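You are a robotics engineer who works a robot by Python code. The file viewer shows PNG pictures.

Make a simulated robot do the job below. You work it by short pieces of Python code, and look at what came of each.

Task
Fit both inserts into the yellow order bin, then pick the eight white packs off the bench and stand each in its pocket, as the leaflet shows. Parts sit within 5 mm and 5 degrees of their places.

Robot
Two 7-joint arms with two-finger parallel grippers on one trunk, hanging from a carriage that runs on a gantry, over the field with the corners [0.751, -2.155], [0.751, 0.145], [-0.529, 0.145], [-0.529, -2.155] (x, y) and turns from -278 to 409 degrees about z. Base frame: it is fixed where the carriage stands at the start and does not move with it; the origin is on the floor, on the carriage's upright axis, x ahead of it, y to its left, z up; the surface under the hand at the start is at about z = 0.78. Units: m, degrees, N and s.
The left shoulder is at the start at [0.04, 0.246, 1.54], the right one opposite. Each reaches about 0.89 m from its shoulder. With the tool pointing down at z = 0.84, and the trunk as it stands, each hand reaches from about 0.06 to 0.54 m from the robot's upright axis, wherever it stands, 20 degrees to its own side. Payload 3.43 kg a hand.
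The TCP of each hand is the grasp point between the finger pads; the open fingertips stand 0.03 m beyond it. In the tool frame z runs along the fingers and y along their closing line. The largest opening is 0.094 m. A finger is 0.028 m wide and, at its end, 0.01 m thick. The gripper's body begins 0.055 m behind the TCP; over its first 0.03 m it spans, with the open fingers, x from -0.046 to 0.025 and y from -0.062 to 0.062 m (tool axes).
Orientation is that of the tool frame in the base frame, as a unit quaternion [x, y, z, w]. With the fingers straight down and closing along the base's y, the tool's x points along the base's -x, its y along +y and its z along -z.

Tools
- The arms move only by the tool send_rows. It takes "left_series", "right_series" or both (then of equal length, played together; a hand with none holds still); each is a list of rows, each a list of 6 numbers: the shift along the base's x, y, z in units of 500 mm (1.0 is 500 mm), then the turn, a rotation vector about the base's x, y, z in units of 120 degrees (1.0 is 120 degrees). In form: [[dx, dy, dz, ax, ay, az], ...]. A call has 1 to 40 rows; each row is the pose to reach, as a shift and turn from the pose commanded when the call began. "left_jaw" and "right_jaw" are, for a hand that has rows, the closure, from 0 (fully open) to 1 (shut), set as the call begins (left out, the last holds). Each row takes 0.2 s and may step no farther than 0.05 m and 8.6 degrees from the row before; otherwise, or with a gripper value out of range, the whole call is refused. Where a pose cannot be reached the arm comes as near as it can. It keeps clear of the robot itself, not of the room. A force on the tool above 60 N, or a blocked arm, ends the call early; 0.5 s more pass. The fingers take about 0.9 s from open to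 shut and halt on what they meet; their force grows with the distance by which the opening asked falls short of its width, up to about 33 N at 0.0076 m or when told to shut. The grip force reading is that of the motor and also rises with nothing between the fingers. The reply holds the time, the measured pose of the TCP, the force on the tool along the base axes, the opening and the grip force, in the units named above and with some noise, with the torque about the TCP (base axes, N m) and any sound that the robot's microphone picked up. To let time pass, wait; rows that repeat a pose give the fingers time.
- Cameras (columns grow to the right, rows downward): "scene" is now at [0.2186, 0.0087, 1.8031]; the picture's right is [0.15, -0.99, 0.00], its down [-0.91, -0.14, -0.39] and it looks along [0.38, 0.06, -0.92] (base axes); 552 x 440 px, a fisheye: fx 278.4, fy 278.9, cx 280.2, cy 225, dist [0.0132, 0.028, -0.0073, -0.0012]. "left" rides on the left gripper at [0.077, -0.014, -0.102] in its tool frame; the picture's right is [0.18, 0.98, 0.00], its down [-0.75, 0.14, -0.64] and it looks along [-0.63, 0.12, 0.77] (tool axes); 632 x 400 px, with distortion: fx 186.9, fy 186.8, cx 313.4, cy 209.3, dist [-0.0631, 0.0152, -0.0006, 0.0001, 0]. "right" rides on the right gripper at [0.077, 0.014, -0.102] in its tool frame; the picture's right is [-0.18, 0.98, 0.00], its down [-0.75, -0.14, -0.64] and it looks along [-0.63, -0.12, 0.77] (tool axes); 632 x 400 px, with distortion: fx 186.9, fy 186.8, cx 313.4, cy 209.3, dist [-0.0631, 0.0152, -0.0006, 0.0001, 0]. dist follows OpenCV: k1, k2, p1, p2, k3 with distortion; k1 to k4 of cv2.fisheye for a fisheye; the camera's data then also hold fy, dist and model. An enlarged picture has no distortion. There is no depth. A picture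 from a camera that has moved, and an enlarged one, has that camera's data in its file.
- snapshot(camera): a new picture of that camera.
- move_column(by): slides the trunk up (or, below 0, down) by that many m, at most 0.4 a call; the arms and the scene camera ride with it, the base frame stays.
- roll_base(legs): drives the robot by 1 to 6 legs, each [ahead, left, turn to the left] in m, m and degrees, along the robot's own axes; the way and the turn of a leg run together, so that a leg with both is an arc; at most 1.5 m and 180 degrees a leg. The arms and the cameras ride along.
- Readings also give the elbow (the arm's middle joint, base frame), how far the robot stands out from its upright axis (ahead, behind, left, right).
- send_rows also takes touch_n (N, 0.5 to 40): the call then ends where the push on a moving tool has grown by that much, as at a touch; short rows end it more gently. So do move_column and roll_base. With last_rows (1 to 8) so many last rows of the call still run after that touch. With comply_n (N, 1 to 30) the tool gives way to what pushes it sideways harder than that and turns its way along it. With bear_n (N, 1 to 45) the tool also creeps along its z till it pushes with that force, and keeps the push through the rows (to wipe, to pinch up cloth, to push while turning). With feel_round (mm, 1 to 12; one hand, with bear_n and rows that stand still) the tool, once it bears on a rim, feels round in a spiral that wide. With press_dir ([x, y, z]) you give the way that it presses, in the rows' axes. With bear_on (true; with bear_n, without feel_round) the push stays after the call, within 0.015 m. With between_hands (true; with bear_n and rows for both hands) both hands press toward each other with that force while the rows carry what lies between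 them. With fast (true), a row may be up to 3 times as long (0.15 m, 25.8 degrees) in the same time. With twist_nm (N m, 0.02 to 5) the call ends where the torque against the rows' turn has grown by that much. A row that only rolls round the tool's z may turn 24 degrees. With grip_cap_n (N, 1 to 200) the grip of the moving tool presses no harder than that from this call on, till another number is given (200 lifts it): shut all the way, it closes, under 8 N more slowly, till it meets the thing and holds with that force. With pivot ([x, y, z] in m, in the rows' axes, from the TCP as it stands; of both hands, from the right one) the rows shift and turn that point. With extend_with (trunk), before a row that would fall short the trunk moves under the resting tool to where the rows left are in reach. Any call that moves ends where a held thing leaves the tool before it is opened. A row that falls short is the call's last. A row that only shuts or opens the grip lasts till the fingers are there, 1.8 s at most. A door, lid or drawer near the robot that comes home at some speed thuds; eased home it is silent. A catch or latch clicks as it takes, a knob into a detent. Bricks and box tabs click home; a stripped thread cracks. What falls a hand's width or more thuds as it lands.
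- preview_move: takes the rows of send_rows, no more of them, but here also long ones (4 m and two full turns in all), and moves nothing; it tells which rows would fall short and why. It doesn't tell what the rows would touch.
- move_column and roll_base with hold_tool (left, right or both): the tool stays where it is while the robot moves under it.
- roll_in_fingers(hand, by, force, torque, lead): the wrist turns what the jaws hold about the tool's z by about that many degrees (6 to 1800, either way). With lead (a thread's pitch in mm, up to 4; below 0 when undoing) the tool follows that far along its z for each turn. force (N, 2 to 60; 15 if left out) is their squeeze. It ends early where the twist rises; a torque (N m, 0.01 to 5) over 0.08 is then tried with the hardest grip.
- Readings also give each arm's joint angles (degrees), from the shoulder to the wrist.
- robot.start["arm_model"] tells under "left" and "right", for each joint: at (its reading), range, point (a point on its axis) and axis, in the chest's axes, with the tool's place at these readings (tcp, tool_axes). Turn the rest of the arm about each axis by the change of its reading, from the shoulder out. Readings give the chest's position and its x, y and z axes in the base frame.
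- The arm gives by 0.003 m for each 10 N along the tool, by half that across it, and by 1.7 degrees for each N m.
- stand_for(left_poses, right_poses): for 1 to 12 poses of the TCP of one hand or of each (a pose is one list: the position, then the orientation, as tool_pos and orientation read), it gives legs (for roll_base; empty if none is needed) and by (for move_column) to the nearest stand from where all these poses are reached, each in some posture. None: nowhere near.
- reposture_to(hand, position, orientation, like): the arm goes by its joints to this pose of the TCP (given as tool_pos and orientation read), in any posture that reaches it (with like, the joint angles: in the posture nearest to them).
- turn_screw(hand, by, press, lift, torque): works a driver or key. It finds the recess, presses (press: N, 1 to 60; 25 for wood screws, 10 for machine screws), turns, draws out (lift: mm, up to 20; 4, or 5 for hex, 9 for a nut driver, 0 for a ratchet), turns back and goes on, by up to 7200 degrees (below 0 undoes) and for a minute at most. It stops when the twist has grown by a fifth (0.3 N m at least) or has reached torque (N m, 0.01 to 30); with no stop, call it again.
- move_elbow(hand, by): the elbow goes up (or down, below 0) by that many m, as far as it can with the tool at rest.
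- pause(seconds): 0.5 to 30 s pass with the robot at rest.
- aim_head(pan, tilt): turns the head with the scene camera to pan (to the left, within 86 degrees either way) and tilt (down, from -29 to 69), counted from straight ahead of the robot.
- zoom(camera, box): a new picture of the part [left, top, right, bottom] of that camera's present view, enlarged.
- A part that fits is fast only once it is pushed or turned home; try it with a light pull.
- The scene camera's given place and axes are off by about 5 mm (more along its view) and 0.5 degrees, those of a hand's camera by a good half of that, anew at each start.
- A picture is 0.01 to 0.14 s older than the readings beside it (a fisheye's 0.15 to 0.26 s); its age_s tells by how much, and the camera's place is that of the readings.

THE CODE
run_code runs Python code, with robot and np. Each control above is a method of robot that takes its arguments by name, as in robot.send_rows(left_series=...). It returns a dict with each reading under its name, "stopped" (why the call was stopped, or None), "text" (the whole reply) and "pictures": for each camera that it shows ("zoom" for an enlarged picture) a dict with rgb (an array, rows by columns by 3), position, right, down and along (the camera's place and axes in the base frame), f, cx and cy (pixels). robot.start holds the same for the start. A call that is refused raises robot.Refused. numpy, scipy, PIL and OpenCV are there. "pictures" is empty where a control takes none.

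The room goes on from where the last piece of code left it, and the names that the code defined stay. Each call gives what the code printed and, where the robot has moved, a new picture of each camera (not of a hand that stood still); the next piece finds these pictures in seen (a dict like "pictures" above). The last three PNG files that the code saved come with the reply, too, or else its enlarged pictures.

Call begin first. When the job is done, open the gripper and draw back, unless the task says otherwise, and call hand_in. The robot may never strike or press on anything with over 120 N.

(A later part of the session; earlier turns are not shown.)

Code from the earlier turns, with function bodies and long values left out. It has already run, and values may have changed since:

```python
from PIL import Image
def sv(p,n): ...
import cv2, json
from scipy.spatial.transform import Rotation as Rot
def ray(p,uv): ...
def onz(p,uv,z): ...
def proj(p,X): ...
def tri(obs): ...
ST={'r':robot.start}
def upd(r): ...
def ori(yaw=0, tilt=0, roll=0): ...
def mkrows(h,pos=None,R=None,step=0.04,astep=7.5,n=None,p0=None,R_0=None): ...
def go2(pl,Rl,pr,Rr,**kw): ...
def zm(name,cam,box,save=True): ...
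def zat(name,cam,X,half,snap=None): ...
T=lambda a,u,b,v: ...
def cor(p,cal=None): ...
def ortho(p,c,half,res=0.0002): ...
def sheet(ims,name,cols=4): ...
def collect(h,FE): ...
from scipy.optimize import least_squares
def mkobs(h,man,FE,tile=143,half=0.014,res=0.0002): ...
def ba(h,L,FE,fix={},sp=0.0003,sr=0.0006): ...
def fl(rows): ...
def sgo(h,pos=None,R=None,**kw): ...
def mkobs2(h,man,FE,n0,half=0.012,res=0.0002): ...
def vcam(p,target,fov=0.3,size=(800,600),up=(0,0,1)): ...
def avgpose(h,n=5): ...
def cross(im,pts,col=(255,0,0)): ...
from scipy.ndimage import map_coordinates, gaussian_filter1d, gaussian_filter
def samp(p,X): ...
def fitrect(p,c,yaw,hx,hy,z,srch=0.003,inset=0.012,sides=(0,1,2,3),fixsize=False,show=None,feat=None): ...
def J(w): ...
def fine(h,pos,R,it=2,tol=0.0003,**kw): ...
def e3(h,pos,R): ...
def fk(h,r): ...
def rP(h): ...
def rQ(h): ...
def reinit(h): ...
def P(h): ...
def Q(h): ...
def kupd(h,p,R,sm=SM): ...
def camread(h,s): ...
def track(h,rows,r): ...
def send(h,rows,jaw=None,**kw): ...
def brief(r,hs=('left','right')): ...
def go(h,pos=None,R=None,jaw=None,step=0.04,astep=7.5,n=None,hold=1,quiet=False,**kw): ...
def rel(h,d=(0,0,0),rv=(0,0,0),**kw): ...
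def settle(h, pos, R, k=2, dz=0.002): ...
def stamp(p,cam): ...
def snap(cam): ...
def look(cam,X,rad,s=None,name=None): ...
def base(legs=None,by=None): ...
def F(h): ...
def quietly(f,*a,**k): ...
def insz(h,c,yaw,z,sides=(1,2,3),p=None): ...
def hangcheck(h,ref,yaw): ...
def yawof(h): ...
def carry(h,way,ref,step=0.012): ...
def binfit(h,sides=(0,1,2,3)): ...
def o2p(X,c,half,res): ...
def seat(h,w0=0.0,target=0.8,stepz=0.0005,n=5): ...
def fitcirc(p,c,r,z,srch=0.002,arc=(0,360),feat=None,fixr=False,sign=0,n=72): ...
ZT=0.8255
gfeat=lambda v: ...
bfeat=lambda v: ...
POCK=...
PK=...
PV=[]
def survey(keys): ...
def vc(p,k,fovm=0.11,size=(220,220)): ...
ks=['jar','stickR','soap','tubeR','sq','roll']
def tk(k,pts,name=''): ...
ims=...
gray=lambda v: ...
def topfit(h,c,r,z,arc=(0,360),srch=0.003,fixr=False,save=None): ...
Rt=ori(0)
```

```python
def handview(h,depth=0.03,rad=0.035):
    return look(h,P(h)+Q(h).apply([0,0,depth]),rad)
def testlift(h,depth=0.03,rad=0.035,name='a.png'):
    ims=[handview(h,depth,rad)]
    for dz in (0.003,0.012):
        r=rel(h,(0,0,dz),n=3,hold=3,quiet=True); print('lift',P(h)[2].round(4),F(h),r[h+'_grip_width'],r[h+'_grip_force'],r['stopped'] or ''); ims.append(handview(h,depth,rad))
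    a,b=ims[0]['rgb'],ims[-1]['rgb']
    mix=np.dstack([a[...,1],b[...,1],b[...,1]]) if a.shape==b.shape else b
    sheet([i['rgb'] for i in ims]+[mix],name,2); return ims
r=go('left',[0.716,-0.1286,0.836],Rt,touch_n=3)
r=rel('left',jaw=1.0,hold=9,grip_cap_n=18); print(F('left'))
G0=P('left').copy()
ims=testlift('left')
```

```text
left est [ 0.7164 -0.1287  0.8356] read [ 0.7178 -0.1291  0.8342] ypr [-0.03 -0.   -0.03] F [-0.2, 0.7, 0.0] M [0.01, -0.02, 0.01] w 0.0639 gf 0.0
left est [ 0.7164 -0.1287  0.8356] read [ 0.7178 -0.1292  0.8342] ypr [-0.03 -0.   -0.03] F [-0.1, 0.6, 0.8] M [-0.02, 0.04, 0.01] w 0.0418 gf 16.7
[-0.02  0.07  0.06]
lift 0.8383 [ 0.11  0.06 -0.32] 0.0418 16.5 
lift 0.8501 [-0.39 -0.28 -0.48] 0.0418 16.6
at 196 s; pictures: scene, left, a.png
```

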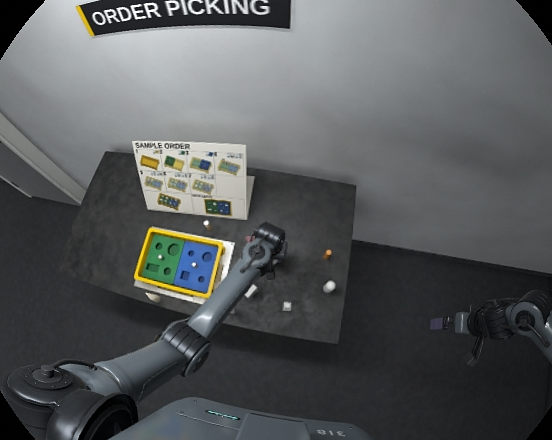

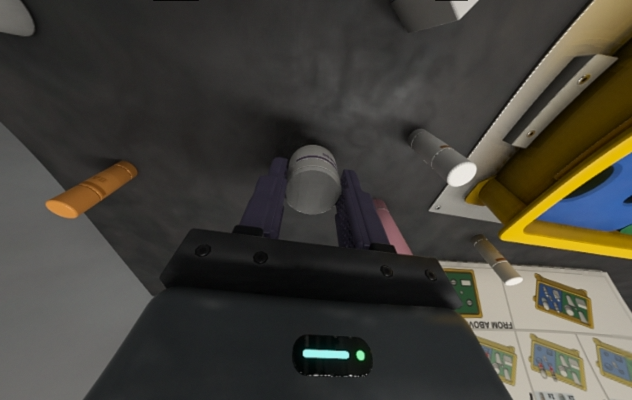

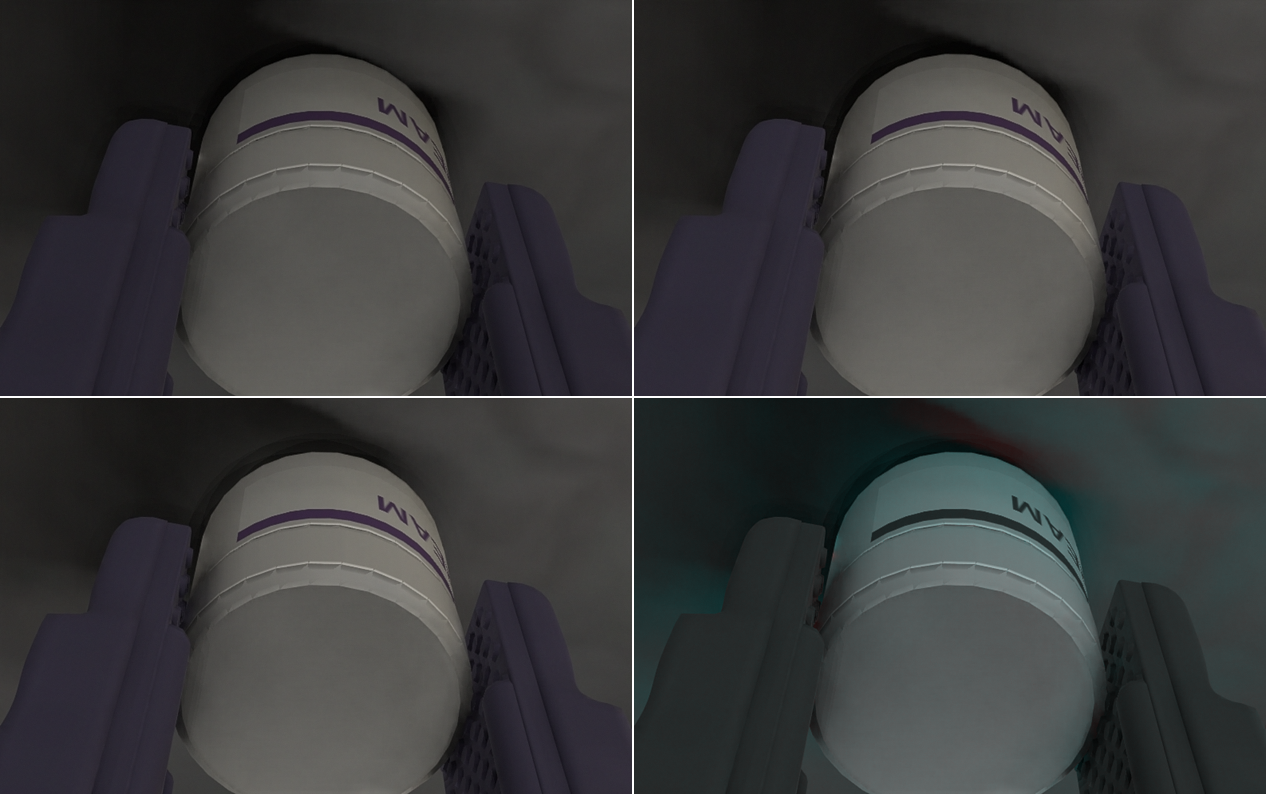

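```python
def inhand(h,X): return (Rot.from_euler('z',yawof(h),degrees=True).inv().apply(np.array(X)-P(h))*1e3).round(2)
h='left'
c,rr=topfit(h,P(h)[:2],0.021,P(h)[2]-0.0091,arc=(-60,60)); print('top far',inhand(h,[*c,0]))
c,rr=topfit(h,P(h)[:2],0.0205,P(h)[2]-0.054,arc=(130,250),fixr=True); print('bottom near',inhand(h,[*c,0]))
im0=handview(h)
sgo(h,[0.716,-0.1286,0.955],Rt,step=0.02,quiet=True); sgo(h,[0.673,0.2288,0.955],Rt,step=0.025,quiet=True); sgo(h,[0.673,0.2288,0.902],Rt,step=0.015,quiet=True); settle(h,[0.673,0.2288,0.902],Rt,k=1)
im1=handview(h)
p=look(h,[0.66,0.2288,ZT],0.06); q=cor(p)
c,rr=fitcirc(q,POCK['jar'],0.0243,ZT,srch=0.002,arc=(115,245),sign=1,fixr=True,feat=gray); print('pocket',inhand(h,[*c,0]))
c2,rr=fitcirc(cor(look(h,[*POCK['t2'],ZT],0.022)),POCK['t2'],0.015,ZT,srch=0.002,sign=1,feat=gray); print('t2 dev',(c2-POCK['t2'])*1e3)
im=ortho(q,[*POCK['jar'],ZT],0.04,0.0002); u=o2p(c,POCK['jar'],0.04,0.0002)[0]; cv2.circle(im,(int(round(u[0])),int(round(u[1]))),int(0.0243/0.0002),(255,0,0),1)
sheet([np.dstack([im0['rgb'][...,1],im1['rgb'][...,1],im1['rgb'][...,1]]),im],'a.png',2)
```

```text
circ [ 0.7159 -0.1285] dia mm 41.58 n 71 inl 70
top far [  -0.     -0.28 -850.14]
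circ [ 0.7192 -0.1279] dia mm 42.52 n 72 inl 72
bottom near [   3.26    0.36 -850.14]
left est [0.6728 0.2285 0.9018] read [0.672  0.2277 0.9012] ypr [ 0.03  0.03 -0.03] F [0.0, 1.3, -0.7] M [0.01, -0.01, 0.0] w 0.0418 gf 16.3
circ [0.6743 0.2298] dia mm 48.60 n 69 inl 56
pocket [   1.52    1.28 -901.8 ]
circ [0.5914 0.2291] dia mm 28.18 n 71 inl 38
t2 dev [0.4069 0.124 ]
at 204 s; pictures: scene, left, a.png
```

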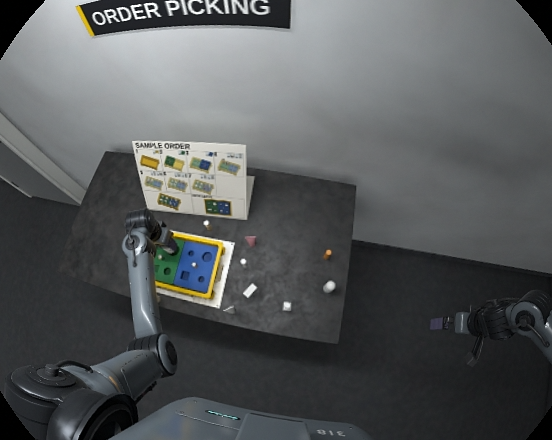

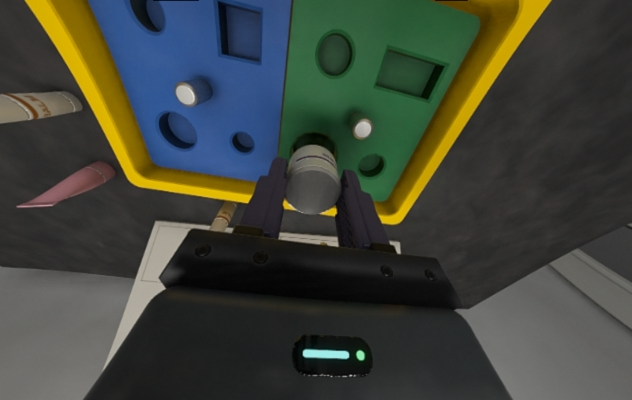

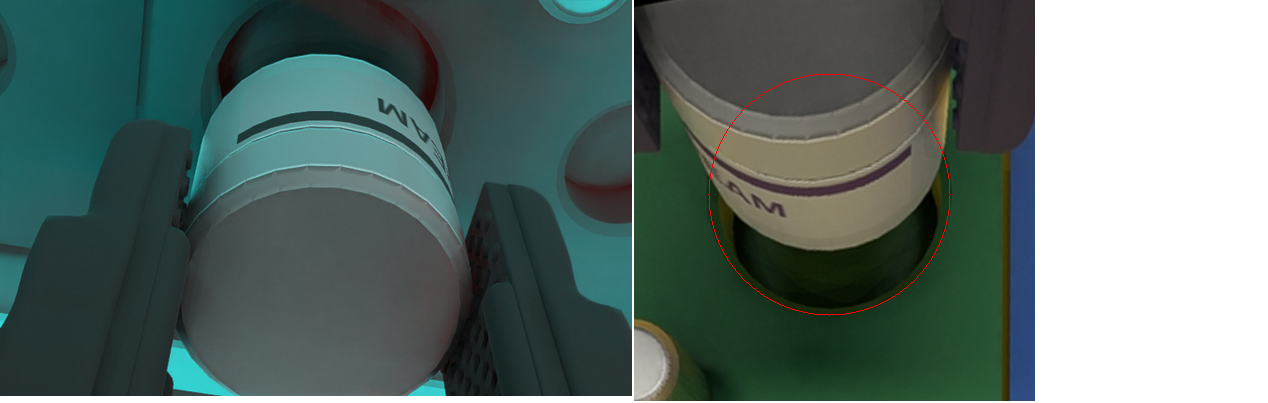

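```python
from scipy.optimize import minimize
PR=dict(t1=.015,jar=.0243,t2=.015,s1=.0121,roll=.019,s2=.0121); PRr=dict(soap=(.0142,.0262),sq=(.01625,.01625))
CH=0.0021
def pocket_model(keys=None):
    Xs=[];Ns=[]
    for k,c in POCK.items():
        if keys and k not in keys: continue
        c=np.array(c)
        for inn,dz in ((0,0),(CH,CH)):
            if k in PR:
                a=np.linspace(0,2*np.pi,int(PR[k]*6000),endpoint=False); n=np.c_[np.cos(a),np.sin(a)]; xy=c+n*(PR[k]-inn)
            else:
                hx,hy=np.array(PRr[k])-inn; xy=[];n=[]
                for nn,t,hn,ht in [((1,0),(0,1),hx,hy),((-1,0),(0,1),hx,hy),((0,1),(1,0),hy,hx),((0,-1),(1,0),hy,hx)]:
                    for s_ in np.arange(-ht+.001,ht-.001,.001): xy.append(c+np.array(nn)*hn+np.array(t)*s_); n.append(nn)
                xy=np.array(xy);n=np.array(n,float)
            Xs.append(np.c_[xy,np.full(len(xy),ZT-dz)]); Ns.append(np.c_[n,np.zeros(len(n))])
    return np.vstack(Xs),np.vstack(Ns)
def regist(h,key,rad=0.085,name=None,p=None,excl=()):
    c=np.array(POCK[key]); back=-Rot.from_euler('z',yawof(h),degrees=True).apply([1,0,0])[:2]
    p=p or look(h,[*(c+back*0.035),ZT],rad); q=cor(p); X,N=pocket_model([k for k in POCK if k not in excl])
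    rgb=p['rgb'].astype(float); L=gaussian_filter(np.log(rgb.max(2)+8),0.7); H,W=L.shape
    sat=(rgb.max(2)-rgb.min(2))/(rgb.max(2)+5); okm=gaussian_filter(((sat>0.38)&(rgb[...,0]<0.8*rgb.max(2))).astype(float),2)>0.9
    u=proj(q,X); m=(u[:,0]>8)&(u[:,0]<W-8)&(u[:,1]>8)&(u[:,1]<H-8); X,N,u=X[m],N[m],u[m]
    m=okm[u[:,1].astype(int),u[:,0].astype(int)]; X,N=X[m],N[m]
    def sc(d,w=0.0003):
        a=proj(q,X+d+N*w); b=proj(q,X+d-N*w)
        g=map_coordinates(L,[a[:,1],a[:,0]],order=1,mode='nearest')-map_coordinates(L,[b[:,1],b[:,0]],order=1,mode='nearest')
        return np.tanh(np.abs(g)/0.12).mean()
    best=max(((sc(np.array([a,b,z])*1e-3,0.0004),(a,b,z)) for a in np.arange(-3,3.1,.6) for b in np.arange(-3,3.1,.6) for z in (-2,0,2)))
    s=minimize(lambda d:-sc(d*1e-3),best[1],method='Nelder-Mead',options=dict(xatol=0.02,fatol=1e-5,initial_simplex=np.array(best[1])+np.vstack([np.zeros(3),np.eye(3)*0.5])))
    d=s.x*1e-3; print('regist d mm',s.x.round(2),'score %.2f'%-s.fun,'n',len(X))
    if name:
        im=(255*(p['rgb']/255.)**0.6).astype(np.uint8); im=cv2.resize(im,None,fx=2,fy=2,interpolation=cv2.INTER_CUBIC)
        for a,b in proj(q,X+d)[::2]: cv2.circle(im,(int(round(2*a+.5)),int(round(2*b+.5))),1,(255,0,0),-1)
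        Image.fromarray(im).save(name)
    return np.r_[c,ZT]+d
X=regist(h,'jar',name='a.png'); print('pocket in hand frame',inhand(h,X))
```

```text
regist d mm [1.38 1.26 0.17] score 0.75 n 1225
pocket in hand frame [  1.62   1.53 -76.13]
at 204 s; pictures: a.png
```

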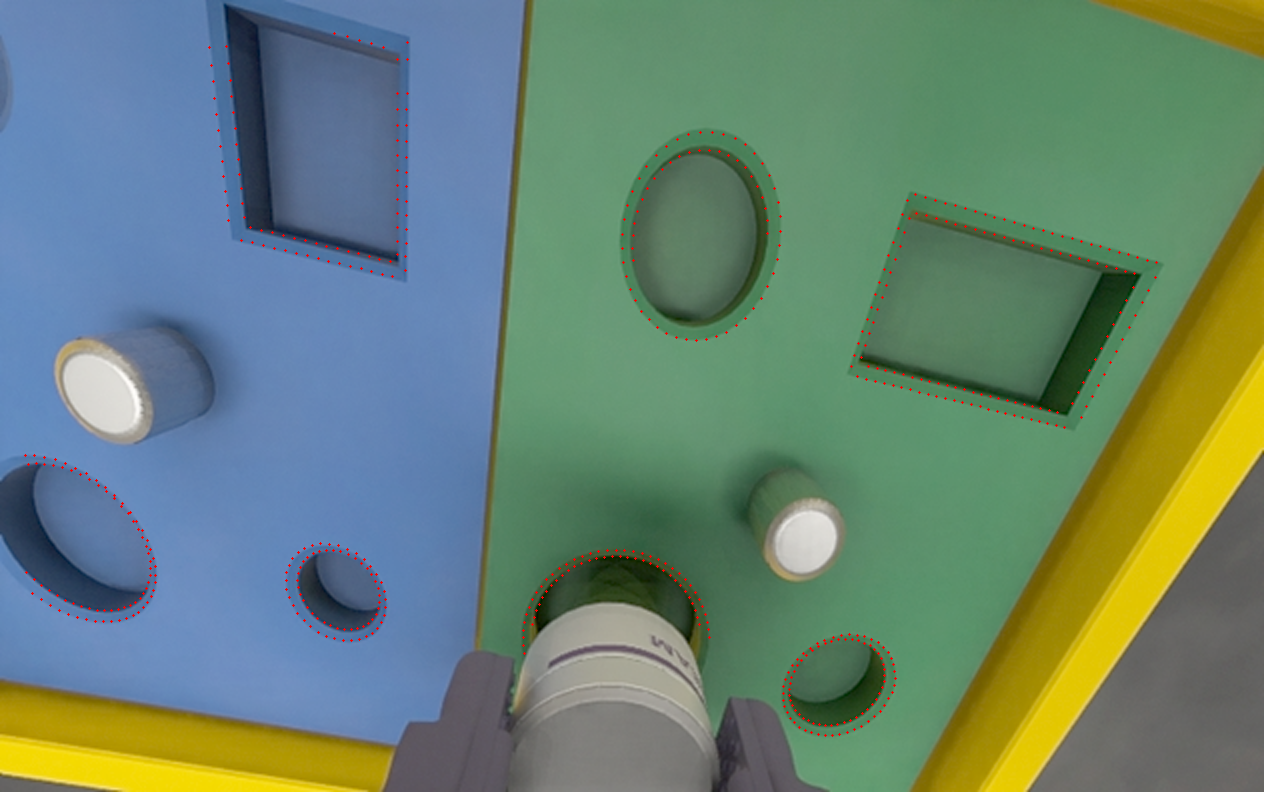

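```python
def align(h,key,off,zb,excl=(),name=None,it=2):
    # off: pack axis in the hand's yaw frame (m); zb: TCP height for the check
    for i in range(it):
        X=regist(h,key,name=name,excl=excl); Rz=Rot.from_euler('z',yawof(h),degrees=True)
        d=X-P(h)-Rz.apply([off[0],off[1],0]); dz=(zb+X[2]-ZT)-P(h)[2]
        print('  correct mm',(d[:2]*1e3).round(2),'dz %.1f'%(dz*1e3))
        if i==it-1 and np.linalg.norm(d[:2])<0.0003: break
        rel(h,(d[0],d[1],dz),step=0.005,hold=2,quiet=True)
    return X
def insert(h,dist,tn=2.5):
    z0=P(h)[2]; r=rel(h,(0,0,-dist),step=0.001,hold=2,touch_n=tn,quiet=True)
    print('went down mm %.1f'%((z0-P(h)[2])*1e3),'TCP z',P(h)[2].round(4),'stopped' if r['stopped'] else 'no touch',r[h+'_wrist_force'])
    r=upd(robot.pause(seconds=0.5)); print('  F',F(h),'M',r[h+'_moment'],'w',r[h+'_grip_width'])
X=align(h,'jar',(0.0004,-0.0002),0.886)
insert(h,0.028)
im2=handview(h); sheet([im2['rgb'],np.dstack([im0['rgb'][...,1],im2['rgb'][...,1],im2['rgb'][...,1]])],'a.png',2)
```

```text
regist d mm [1.38 1.26 0.18] score 0.75 n 1221
  correct mm [1.22 1.73] dz -15.6
regist d mm [0.53 0.82 0.03] score 0.76 n 1154
  correct mm [-0.57 -0.27] dz 0.2
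went down mm 24.2 TCP z 0.8618 stopped [0.0, 0.2, 0.4]
  F [-0.18  0.21  0.28] M [0.03, 0.0, -0.02] w 0.0418
at 212 s; pictures: scene, left, a.png
```

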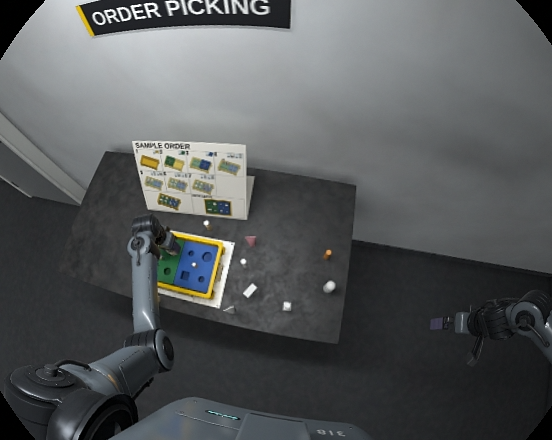

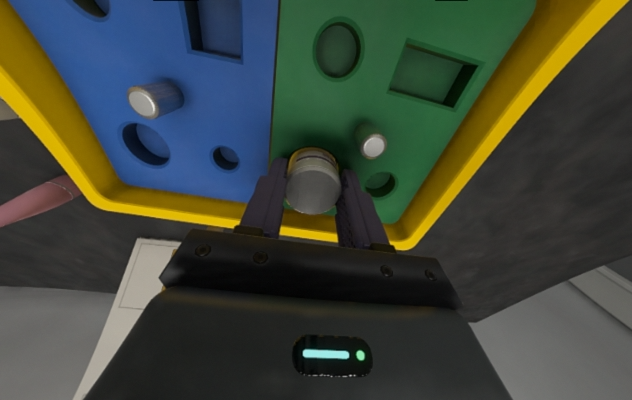

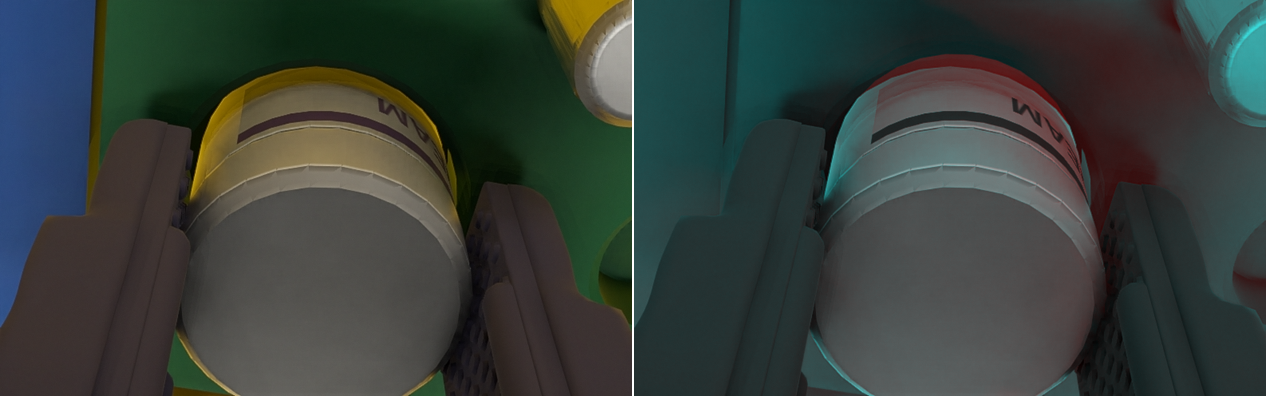

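```python
def release(h,w,up=0.06):
    r=rel(h,(0,0,-0.0003),hold=2,quiet=True); print('  seat F',F(h))
    r=rel(h,jaw=J(w),hold=6,quiet=True); print('  open',r[h+'_grip_width'],F(h))
    r=rel(h,(0,0,0.012),n=3,hold=0,quiet=True); r=rel(h,(0,0,up-0.012),step=0.02,quiet=True)
    if r['stopped']: print(r['stopped'])
release(h,0.054,0.09)
c,rr=topfit(h,POCK['jar'],0.021,0.8525); print('jar - pocket',(c-POCK['jar'])*1e3)
look(h,[*POCK['jar'],0.835],0.045,name='a')
for pos,y in [([0.56,0.256,0.96],0),([0.487,0.256,0.94],-55),([0.487,0.256,0.94],125)]:
    print(robot.preview_move(left_series=fl(mkrows(h,pos,ori(y))))['text'][:400])
```

```text
seat F [-0.25 -0.3   0.44]
  open 0.0535 [-0.06  0.15  0.21]
circ [0.673  0.2302] dia mm 45.45 n 53 inl 29
jar - pocket [0.0225 1.4066]
every row is in reach
every row is in reach
every row is in reach
at 217 s; pictures: scene, left, a.png
```

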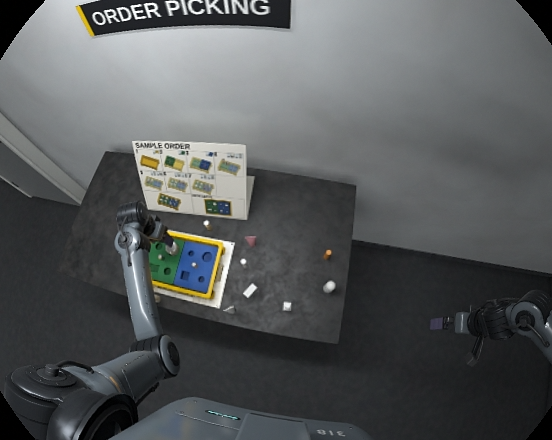

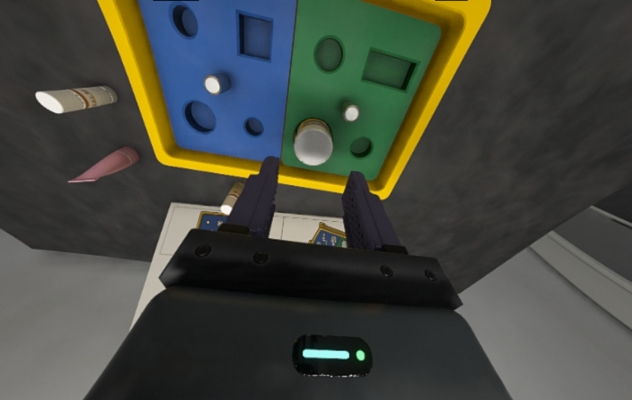

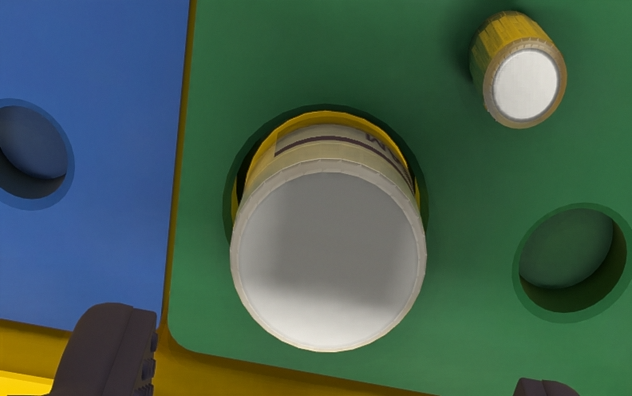

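```python
tl=np.array([0.4885,0.2565])
sgo(h,[0.58,0.24,0.96],ori(20),jaw=J(0.035),quiet=True)
sgo(h,[tl[0]+0.04,tl[1]+0.06,0.95],ori(56),quiet=True); settle(h,[tl[0]+0.04,tl[1]+0.06,0.95],ori(56),k=1)
pa=look(h,[*tl,0.85],0.03)
sgo(h,[*tl,0.915],ori(56),quiet=True); settle(h,[*tl,0.915],ori(56),k=1); print(ST['r']['left_joint angles'])
pb=look(h,[*tl,0.84],0.04)
sheet([cross(ortho(cor(p),[*tl,0.8625],0.03,0.0001),[(300,300)]) for p in (pa,pb)],'a.png',2); sv(pb,'b.png')
```

```text
left est [0.5286 0.3163 0.9501] read [0.5287 0.3159 0.9503] ypr [56.02 -0.07 -0.04] F [-0.2, 0.0, 0.3] M [0.03, 0.02, -0.01] w 0.0345 gf 0.0
left est [0.4885 0.2562 0.915 ] read [0.4883 0.2551 0.9151] ypr [56.03  0.04 -0.01] F [1.2, 0.1, 1.2] M [0.0, 0.02, 0.02] w 0.0345 gf 0.0
[-11.1, -13.1, 44.7, 104.0, 23.2, -86.9, -13.7]
at 223 s; pictures: scene, left, a.png, b.png
```

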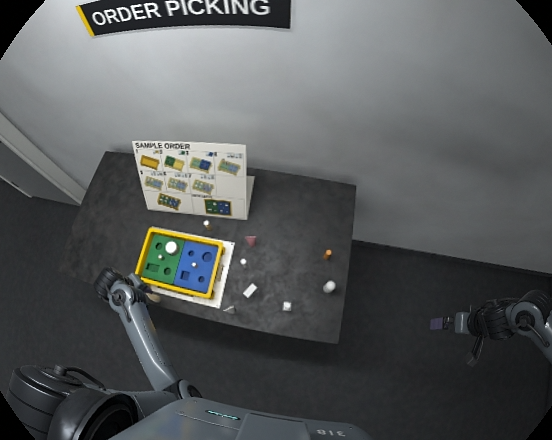

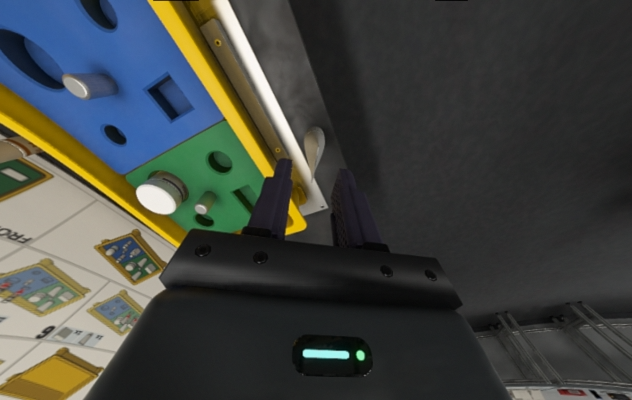

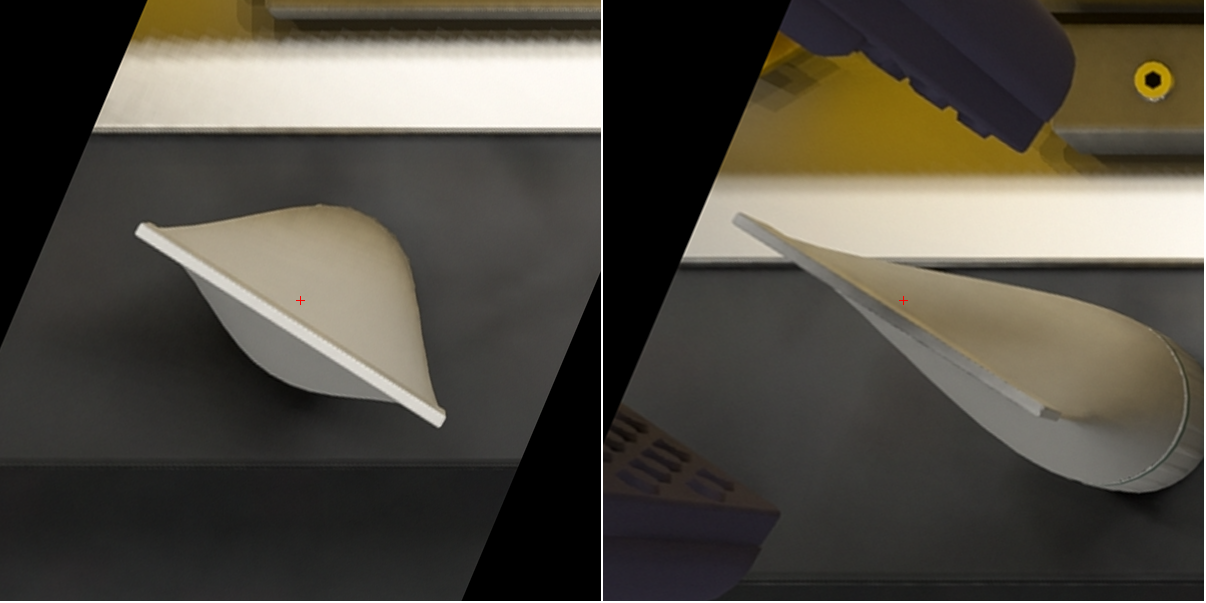

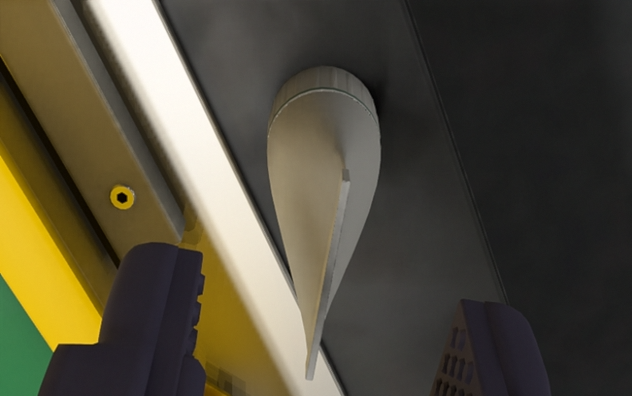

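```python
tl=np.array([0.4868,0.2577]); Rt=ori(57.5)
go(h,[*tl,0.90],Rt,quiet=True)
r=go(h,[*tl,0.8665],Rt,touch_n=2.5)
pre=handview(h)
r=rel(h,jaw=J(0.02),hold=3,quiet=True)
r=rel(h,jaw=1.0,hold=9,grip_cap_n=14); print(F(h))
G0=P(h).copy()
ims=testlift(h); sv(pre,'b.png')
```

```text
(pose differs from the command by [ 0.3 -0.8 33.8] [-0.2008 -0.1102 -0.4253] )
left est [0.4871 0.2569 0.9003] read [0.4871 0.2569 0.9003] ypr [57.07  0.11 -0.2 ] F [0.0, 0.5, 0.7] M [-0.02, -0.02, -0.03] w 0.0345 gf 0.1
  >> t 224.8 stopped None ["left hand out of reach, approached as far as the arm can: row 1 (row 1: the arm would meet the robot's body; short by 0.034 m and 0.0 degrees)"]
left est [0.4871 0.2569 0.9003] read [0.4871 0.257  0.9003] ypr [57.07  0.11 -0.2 ] F [1.1, -0.4, 0.5] M [-0.03, -0.01, -0.01] w 0.0 gf 0.1
[0.04 0.04 0.01]
lift 0.9023 [-0.32 -0.06  0.12] 0.0 0.0 
lift 0.9143 [ 0.14  0.29 -0.36] 0.0 0.1
at 232 s; pictures: scene, left, a.png, b.png
```

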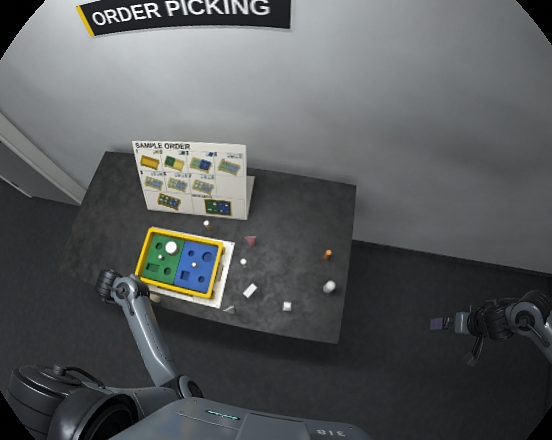

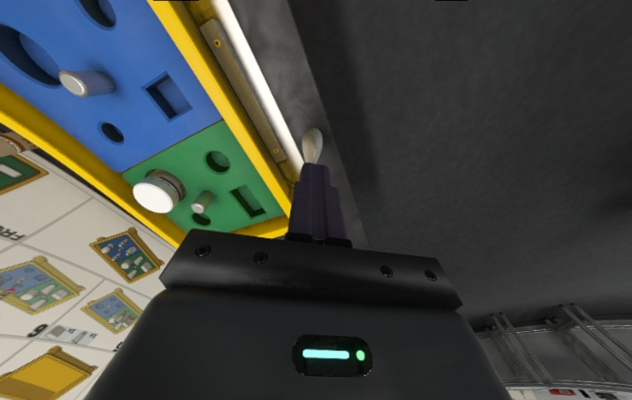

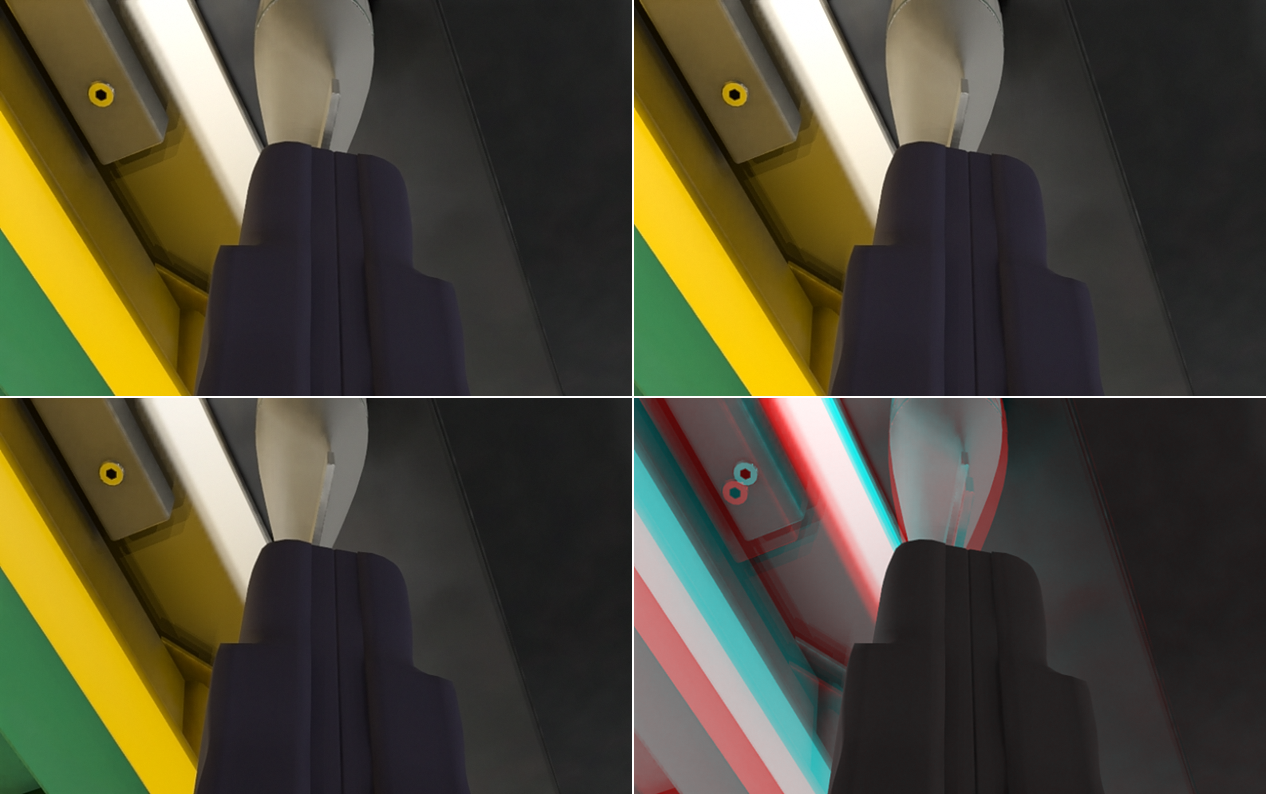

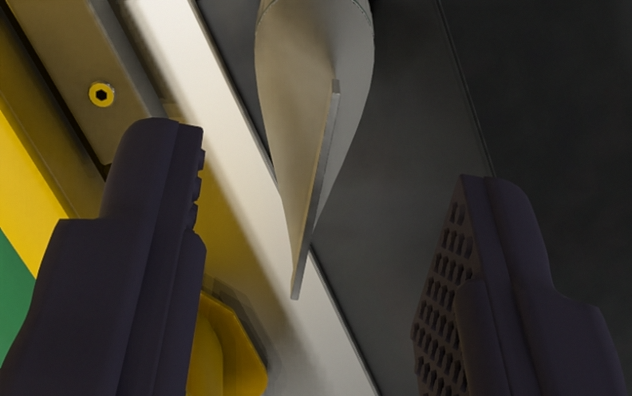

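```python
_send0=send
def send(h,rows,jaw=None,**kw):
    if np.abs(np.array(rows)).max()>1e-6:
        t=robot.preview_move(**{h+'_series':fl(rows)})['text']
        if not t.startswith('every row is in reach'): print('PREVIEW:',t[:500]); raise RuntimeError('unreachable')
    r=_send0(h,rows,jaw,**kw)
    if 'out of reach' in r['text']: brief(r,(h,)); raise RuntimeError('fell short')
    return r
def pathcheck(h,way):
    rows=[[*((np.array(p)-P(h))/0.5),*((ori(y)*Q(h).inv()).as_rotvec(degrees=True)/120)] for p,y in way]
    print('path:',robot.preview_move(**{h+'_series':fl(rows)})['text'][:500])
rel(h,(0,0,0.045),jaw=J(0.035),quiet=True,grip_cap_n=200)
base(legs=[[-0.08,0.12,0]])
pathcheck(h,[([*tl,0.96],57.5),([*tl,0.866],57.5),([*tl,0.97],57.5),([0.673,0.29,0.97],90),([0.673,0.29,0.89],90)])
print(ST['r']['left_joint angles'],ST['r']['left_elbow'])
```

```text
base [0.1904, -0.0889, 0.4] chest z 1.4885 stopped None [0.4044 0.3799 0.9598] [ 0.4639 -0.5351  1.0692]
path: every row is in reach
[-15.9, -6.0, 34.0, 110.0, 47.8, -95.3, -25.3] [0.1596, 0.1379, 1.1566]
at 235 s; pictures: scene, right, left
```

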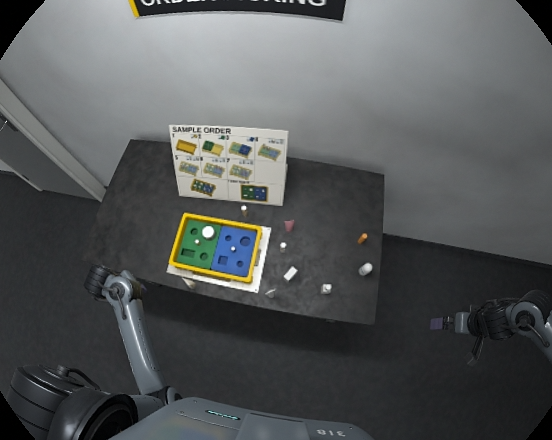

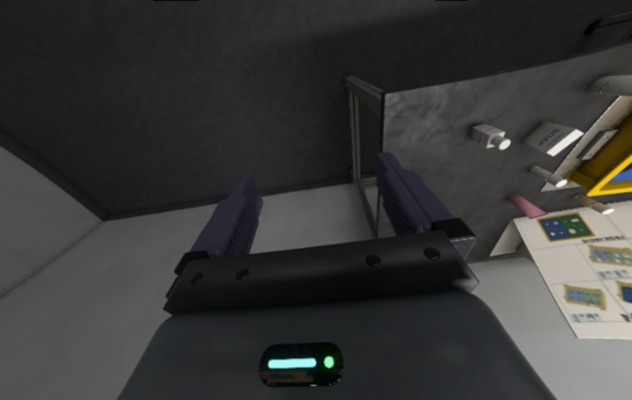

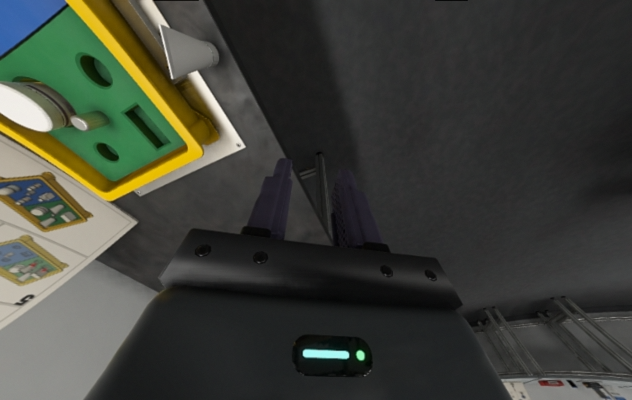

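```python
Rt=ori(57.5)
go(h,[*tl,0.96],Rt,quiet=True); go(h,[*tl,0.905],Rt,quiet=True); settle(h,[*tl,0.905],Rt,k=2)
def crest(h,c,yaw,z,name='a.png'):
    # view in the hand's frame: up = ahead
    p=look(h,[*c,z-0.005],0.032); q=cor(p); Rz=Rot.from_euler('z',yawof(h),degrees=True)
    a=np.arange(0.025,-0.02501,-0.0001); b=np.arange(0.015,-0.01501,-0.0001); A,B=np.meshgrid(a,b,indexing='ij')
    X=np.r_[P(h)[:2],z]+Rz.apply(np.c_[A.ravel(),B.ravel(),np.zeros(A.size)])
    im=np.nan_to_num(samp(q,X.reshape(*A.shape,3))); im=(255*(im/255)**0.7).astype(np.uint8)
    return cross(im,[(150,250),(150,70),(150,430)]),p
im,p=crest(h,tl,57.5,0.8625); sheet([im,p['rgb']],'a.png',2)
```

```text
left est [0.4871 0.2576 0.9051] read [0.4881 0.2574 0.9054] ypr [57.5   0.01  0.03] F [-0.1, -0.4, -0.3] M [0.0, -0.02, 0.0] w 0.035 gf 0.0
at 239 s; pictures: scene, left, a.png
```

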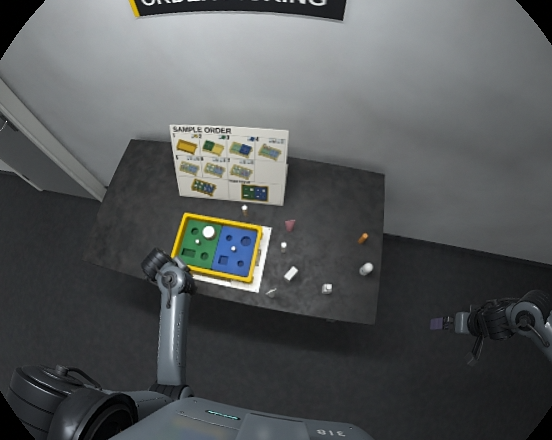

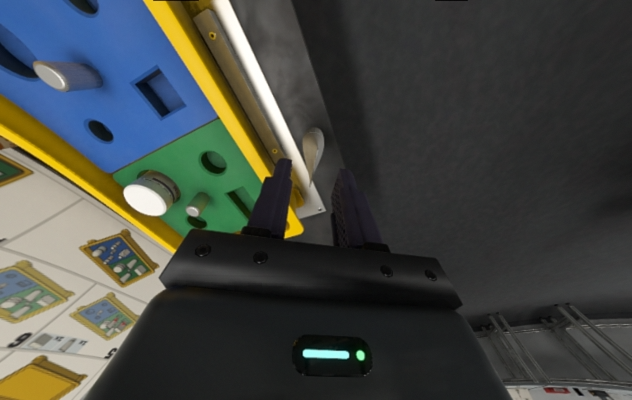

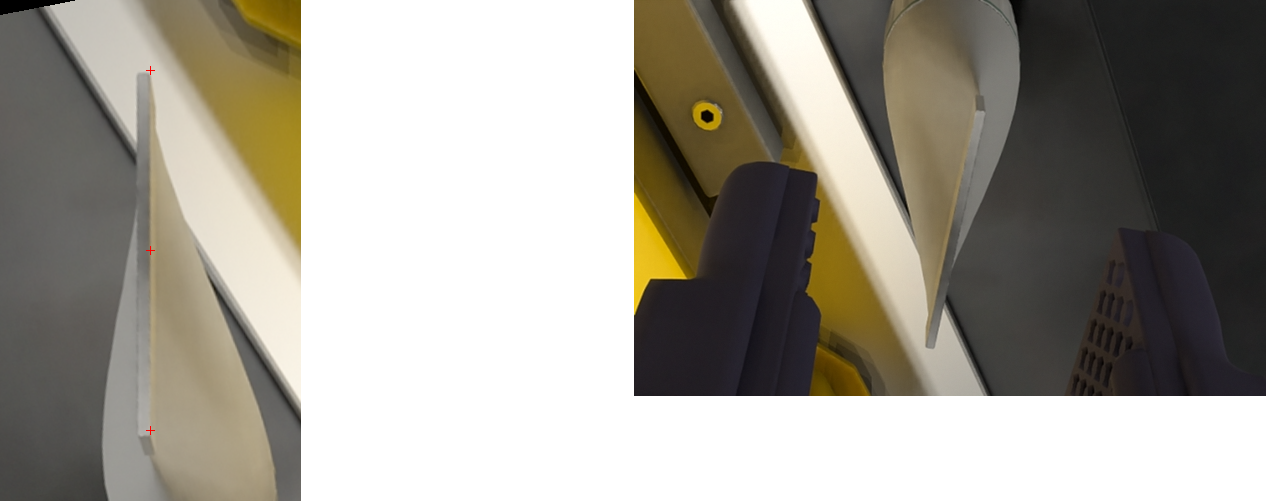

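```python
def hrel(h,a=0,l=0,dz=0,**kw): return rel(h,Rot.from_euler('z',yawof(h),degrees=True).apply([a,l,dz]),**kw)
r=hrel(h,-0.0004,0.0005,0.8665-P(h)[2],touch_n=2.5)
assert not r['stopped']
pre=handview(h,0.04,0.04)
r=rel(h,jaw=J(0.02),hold=3,quiet=True)
r=rel(h,jaw=1.0,hold=9,grip_cap_n=14); print(F(h))
G0=P(h).copy()
ims=testlift(h,0.04,0.04); sv(pre,'b.png')
```

```text
left est [0.4867 0.2578 0.8661] read [0.4876 0.2587 0.8646] ypr [57.53 -0.   -0.01] F [0.3, 0.6, 1.3] M [-0.03, 0.02, 0.01] w 0.035 gf 0.1
left est [0.4867 0.2578 0.8661] read [0.4877 0.2587 0.8646] ypr [57.53 -0.   -0.01] F [-0.4, 0.1, 0.4] M [0.0, 0.01, 0.01] w 0.0116 gf 12.9
[ 0.03 -0.03  0.03]
lift 0.8691 [-0.08  0.11 -0.23] 0.0116 12.6 
lift 0.881 [-0.11  0.01 -0.1 ] 0.0116 12.8
at 249 s; pictures: scene, left, a.png, b.png
```

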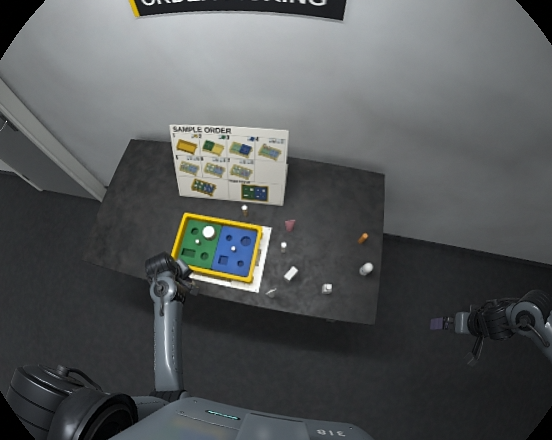

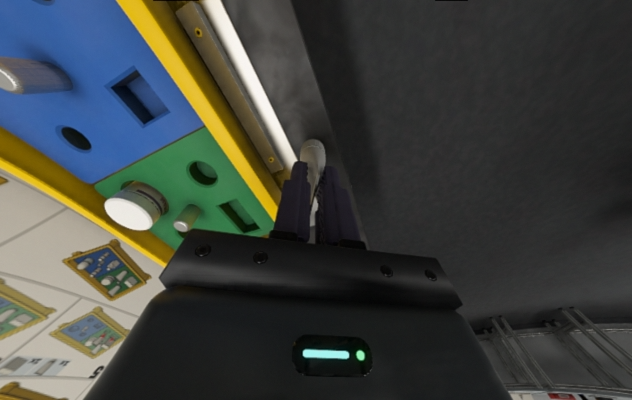

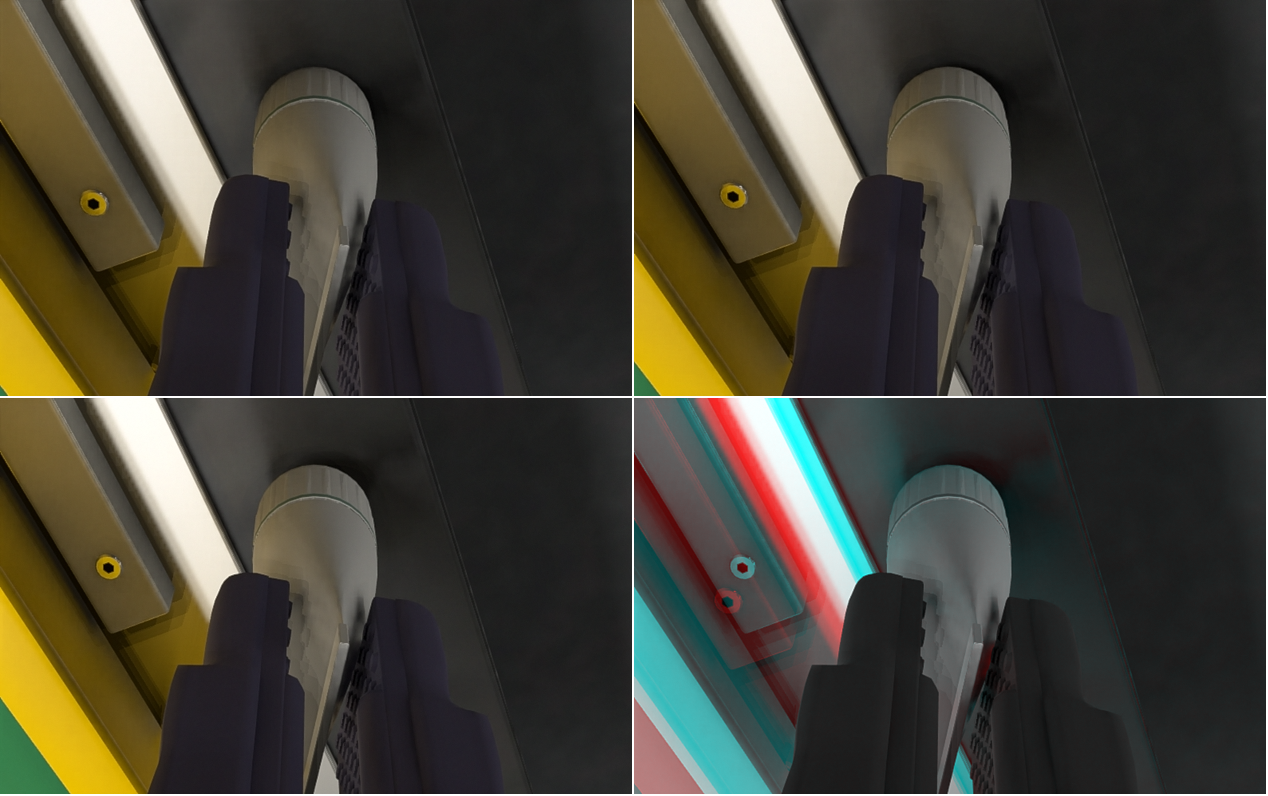

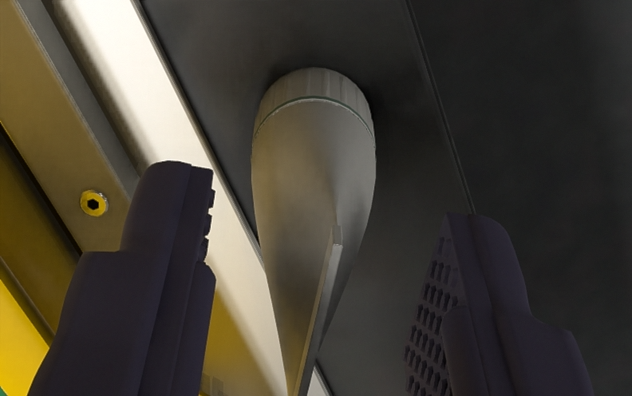

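```python
def fitcirc(p,c,r,z,srch=0.002,arc=(0,360),feat=None,fixr=False,sign=0,n=72):
    c=np.array(c[:2],float); ds=np.arange(-srch,srch,0.0001); pts=[]
    for a in np.radians(np.linspace(*arc,n,endpoint=False)):
        xy=c+(r+ds[:,None])*np.array([np.cos(a),np.sin(a)]); v=samp(p,np.c_[xy,np.full(len(ds),z)])
        if np.isnan(v).any(): continue
        if feat is not None: v=feat(v)[:,None]
        g=gaussian_filter1d(v,2.0,axis=0,order=1,mode='nearest')
        g=np.linalg.norm(g,axis=1) if sign==0 else sign*g.sum(1); k=g.argmax()
        if 1<k<len(ds)-2: pts.append(xy[k])
    pts=np.array(pts)
    f=lambda x:np.linalg.norm(pts-x[:2],axis=1)-(r if fixr else x[2])
    x=np.array([*c,r][:2 if fixr else 3])
    for fs in (0.001,0.00015): s=least_squares(f,x,loss='cauchy',f_scale=fs,x_scale=0.001); x=s.x
    rr=r if fixr else x[2]
    print('circ',x[:2],'dia mm %.2f'%(rr*2e3),'n',len(pts),'inl',(abs(s.fun)<0.0003).sum())
    return x[:2],rr
def botfit(h,r,depth,save=None):
    y=yawof(h); c,rr=topfit(h,P(h)[:2],r,P(h)[2]-depth,arc=(y+190-60,y+190+60),fixr=True,save=save); o=inhand(h,[*c,P(h)[2]])[:2]; print('  bottom in hand',o); return o*1e-3
def cmpview(h,im0,depth,rad):
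    im=handview(h,depth,rad); a,b=im0['rgb'][...,1],im['rgb'][...,1]
    if a.shape!=b.shape: return im['rgb']
    return np.dstack([a,b,b])
DEP=G0[2]-0.780
off=botfit(h,0.0115,DEP-0.0008,save='b.png')
imc,_=crest(h,P(h)[:2],0,P(h)[2]-0.0036)
im0=ims[-1]
go(h,[*tl,0.975],Rt,step=0.015,quiet=True); go(h,[*POCK['t1'],0.975],ori(89.8),step=0.015,astep=4,quiet=True); go(h,[*POCK['t1'],ZT+DEP+0.02],ori(89.8),step=0.012,quiet=True); settle(h,[*POCK['t1'],ZT+DEP+0.02],ori(89.8),k=1)
X=regist(h,'t1',name='c.png',excl=['jar']); print(inhand(h,X))
sheet([imc,cmpview(h,im0,0.04,0.04)],'a.png',2)
```

```text
circ [0.4868 0.2574] dia mm 23.00 n 72 inl 72
  bottom in hand [-0.51 -0.17]
left est [0.6728 0.2913 0.9316] read [0.6723 0.2928 0.9318] ypr [89.85  0.09 -0.04] F [0.7, 0.1, -0.9] M [0.01, 0.01, -0.02] w 0.0116 gf 12.9
regist d mm [ 0.01  0.47 -0.82] score 0.69 n 641
[  -0.01   -0.18 -106.96]
at 256 s; pictures: scene, left, b.png, c.png, a.png
```

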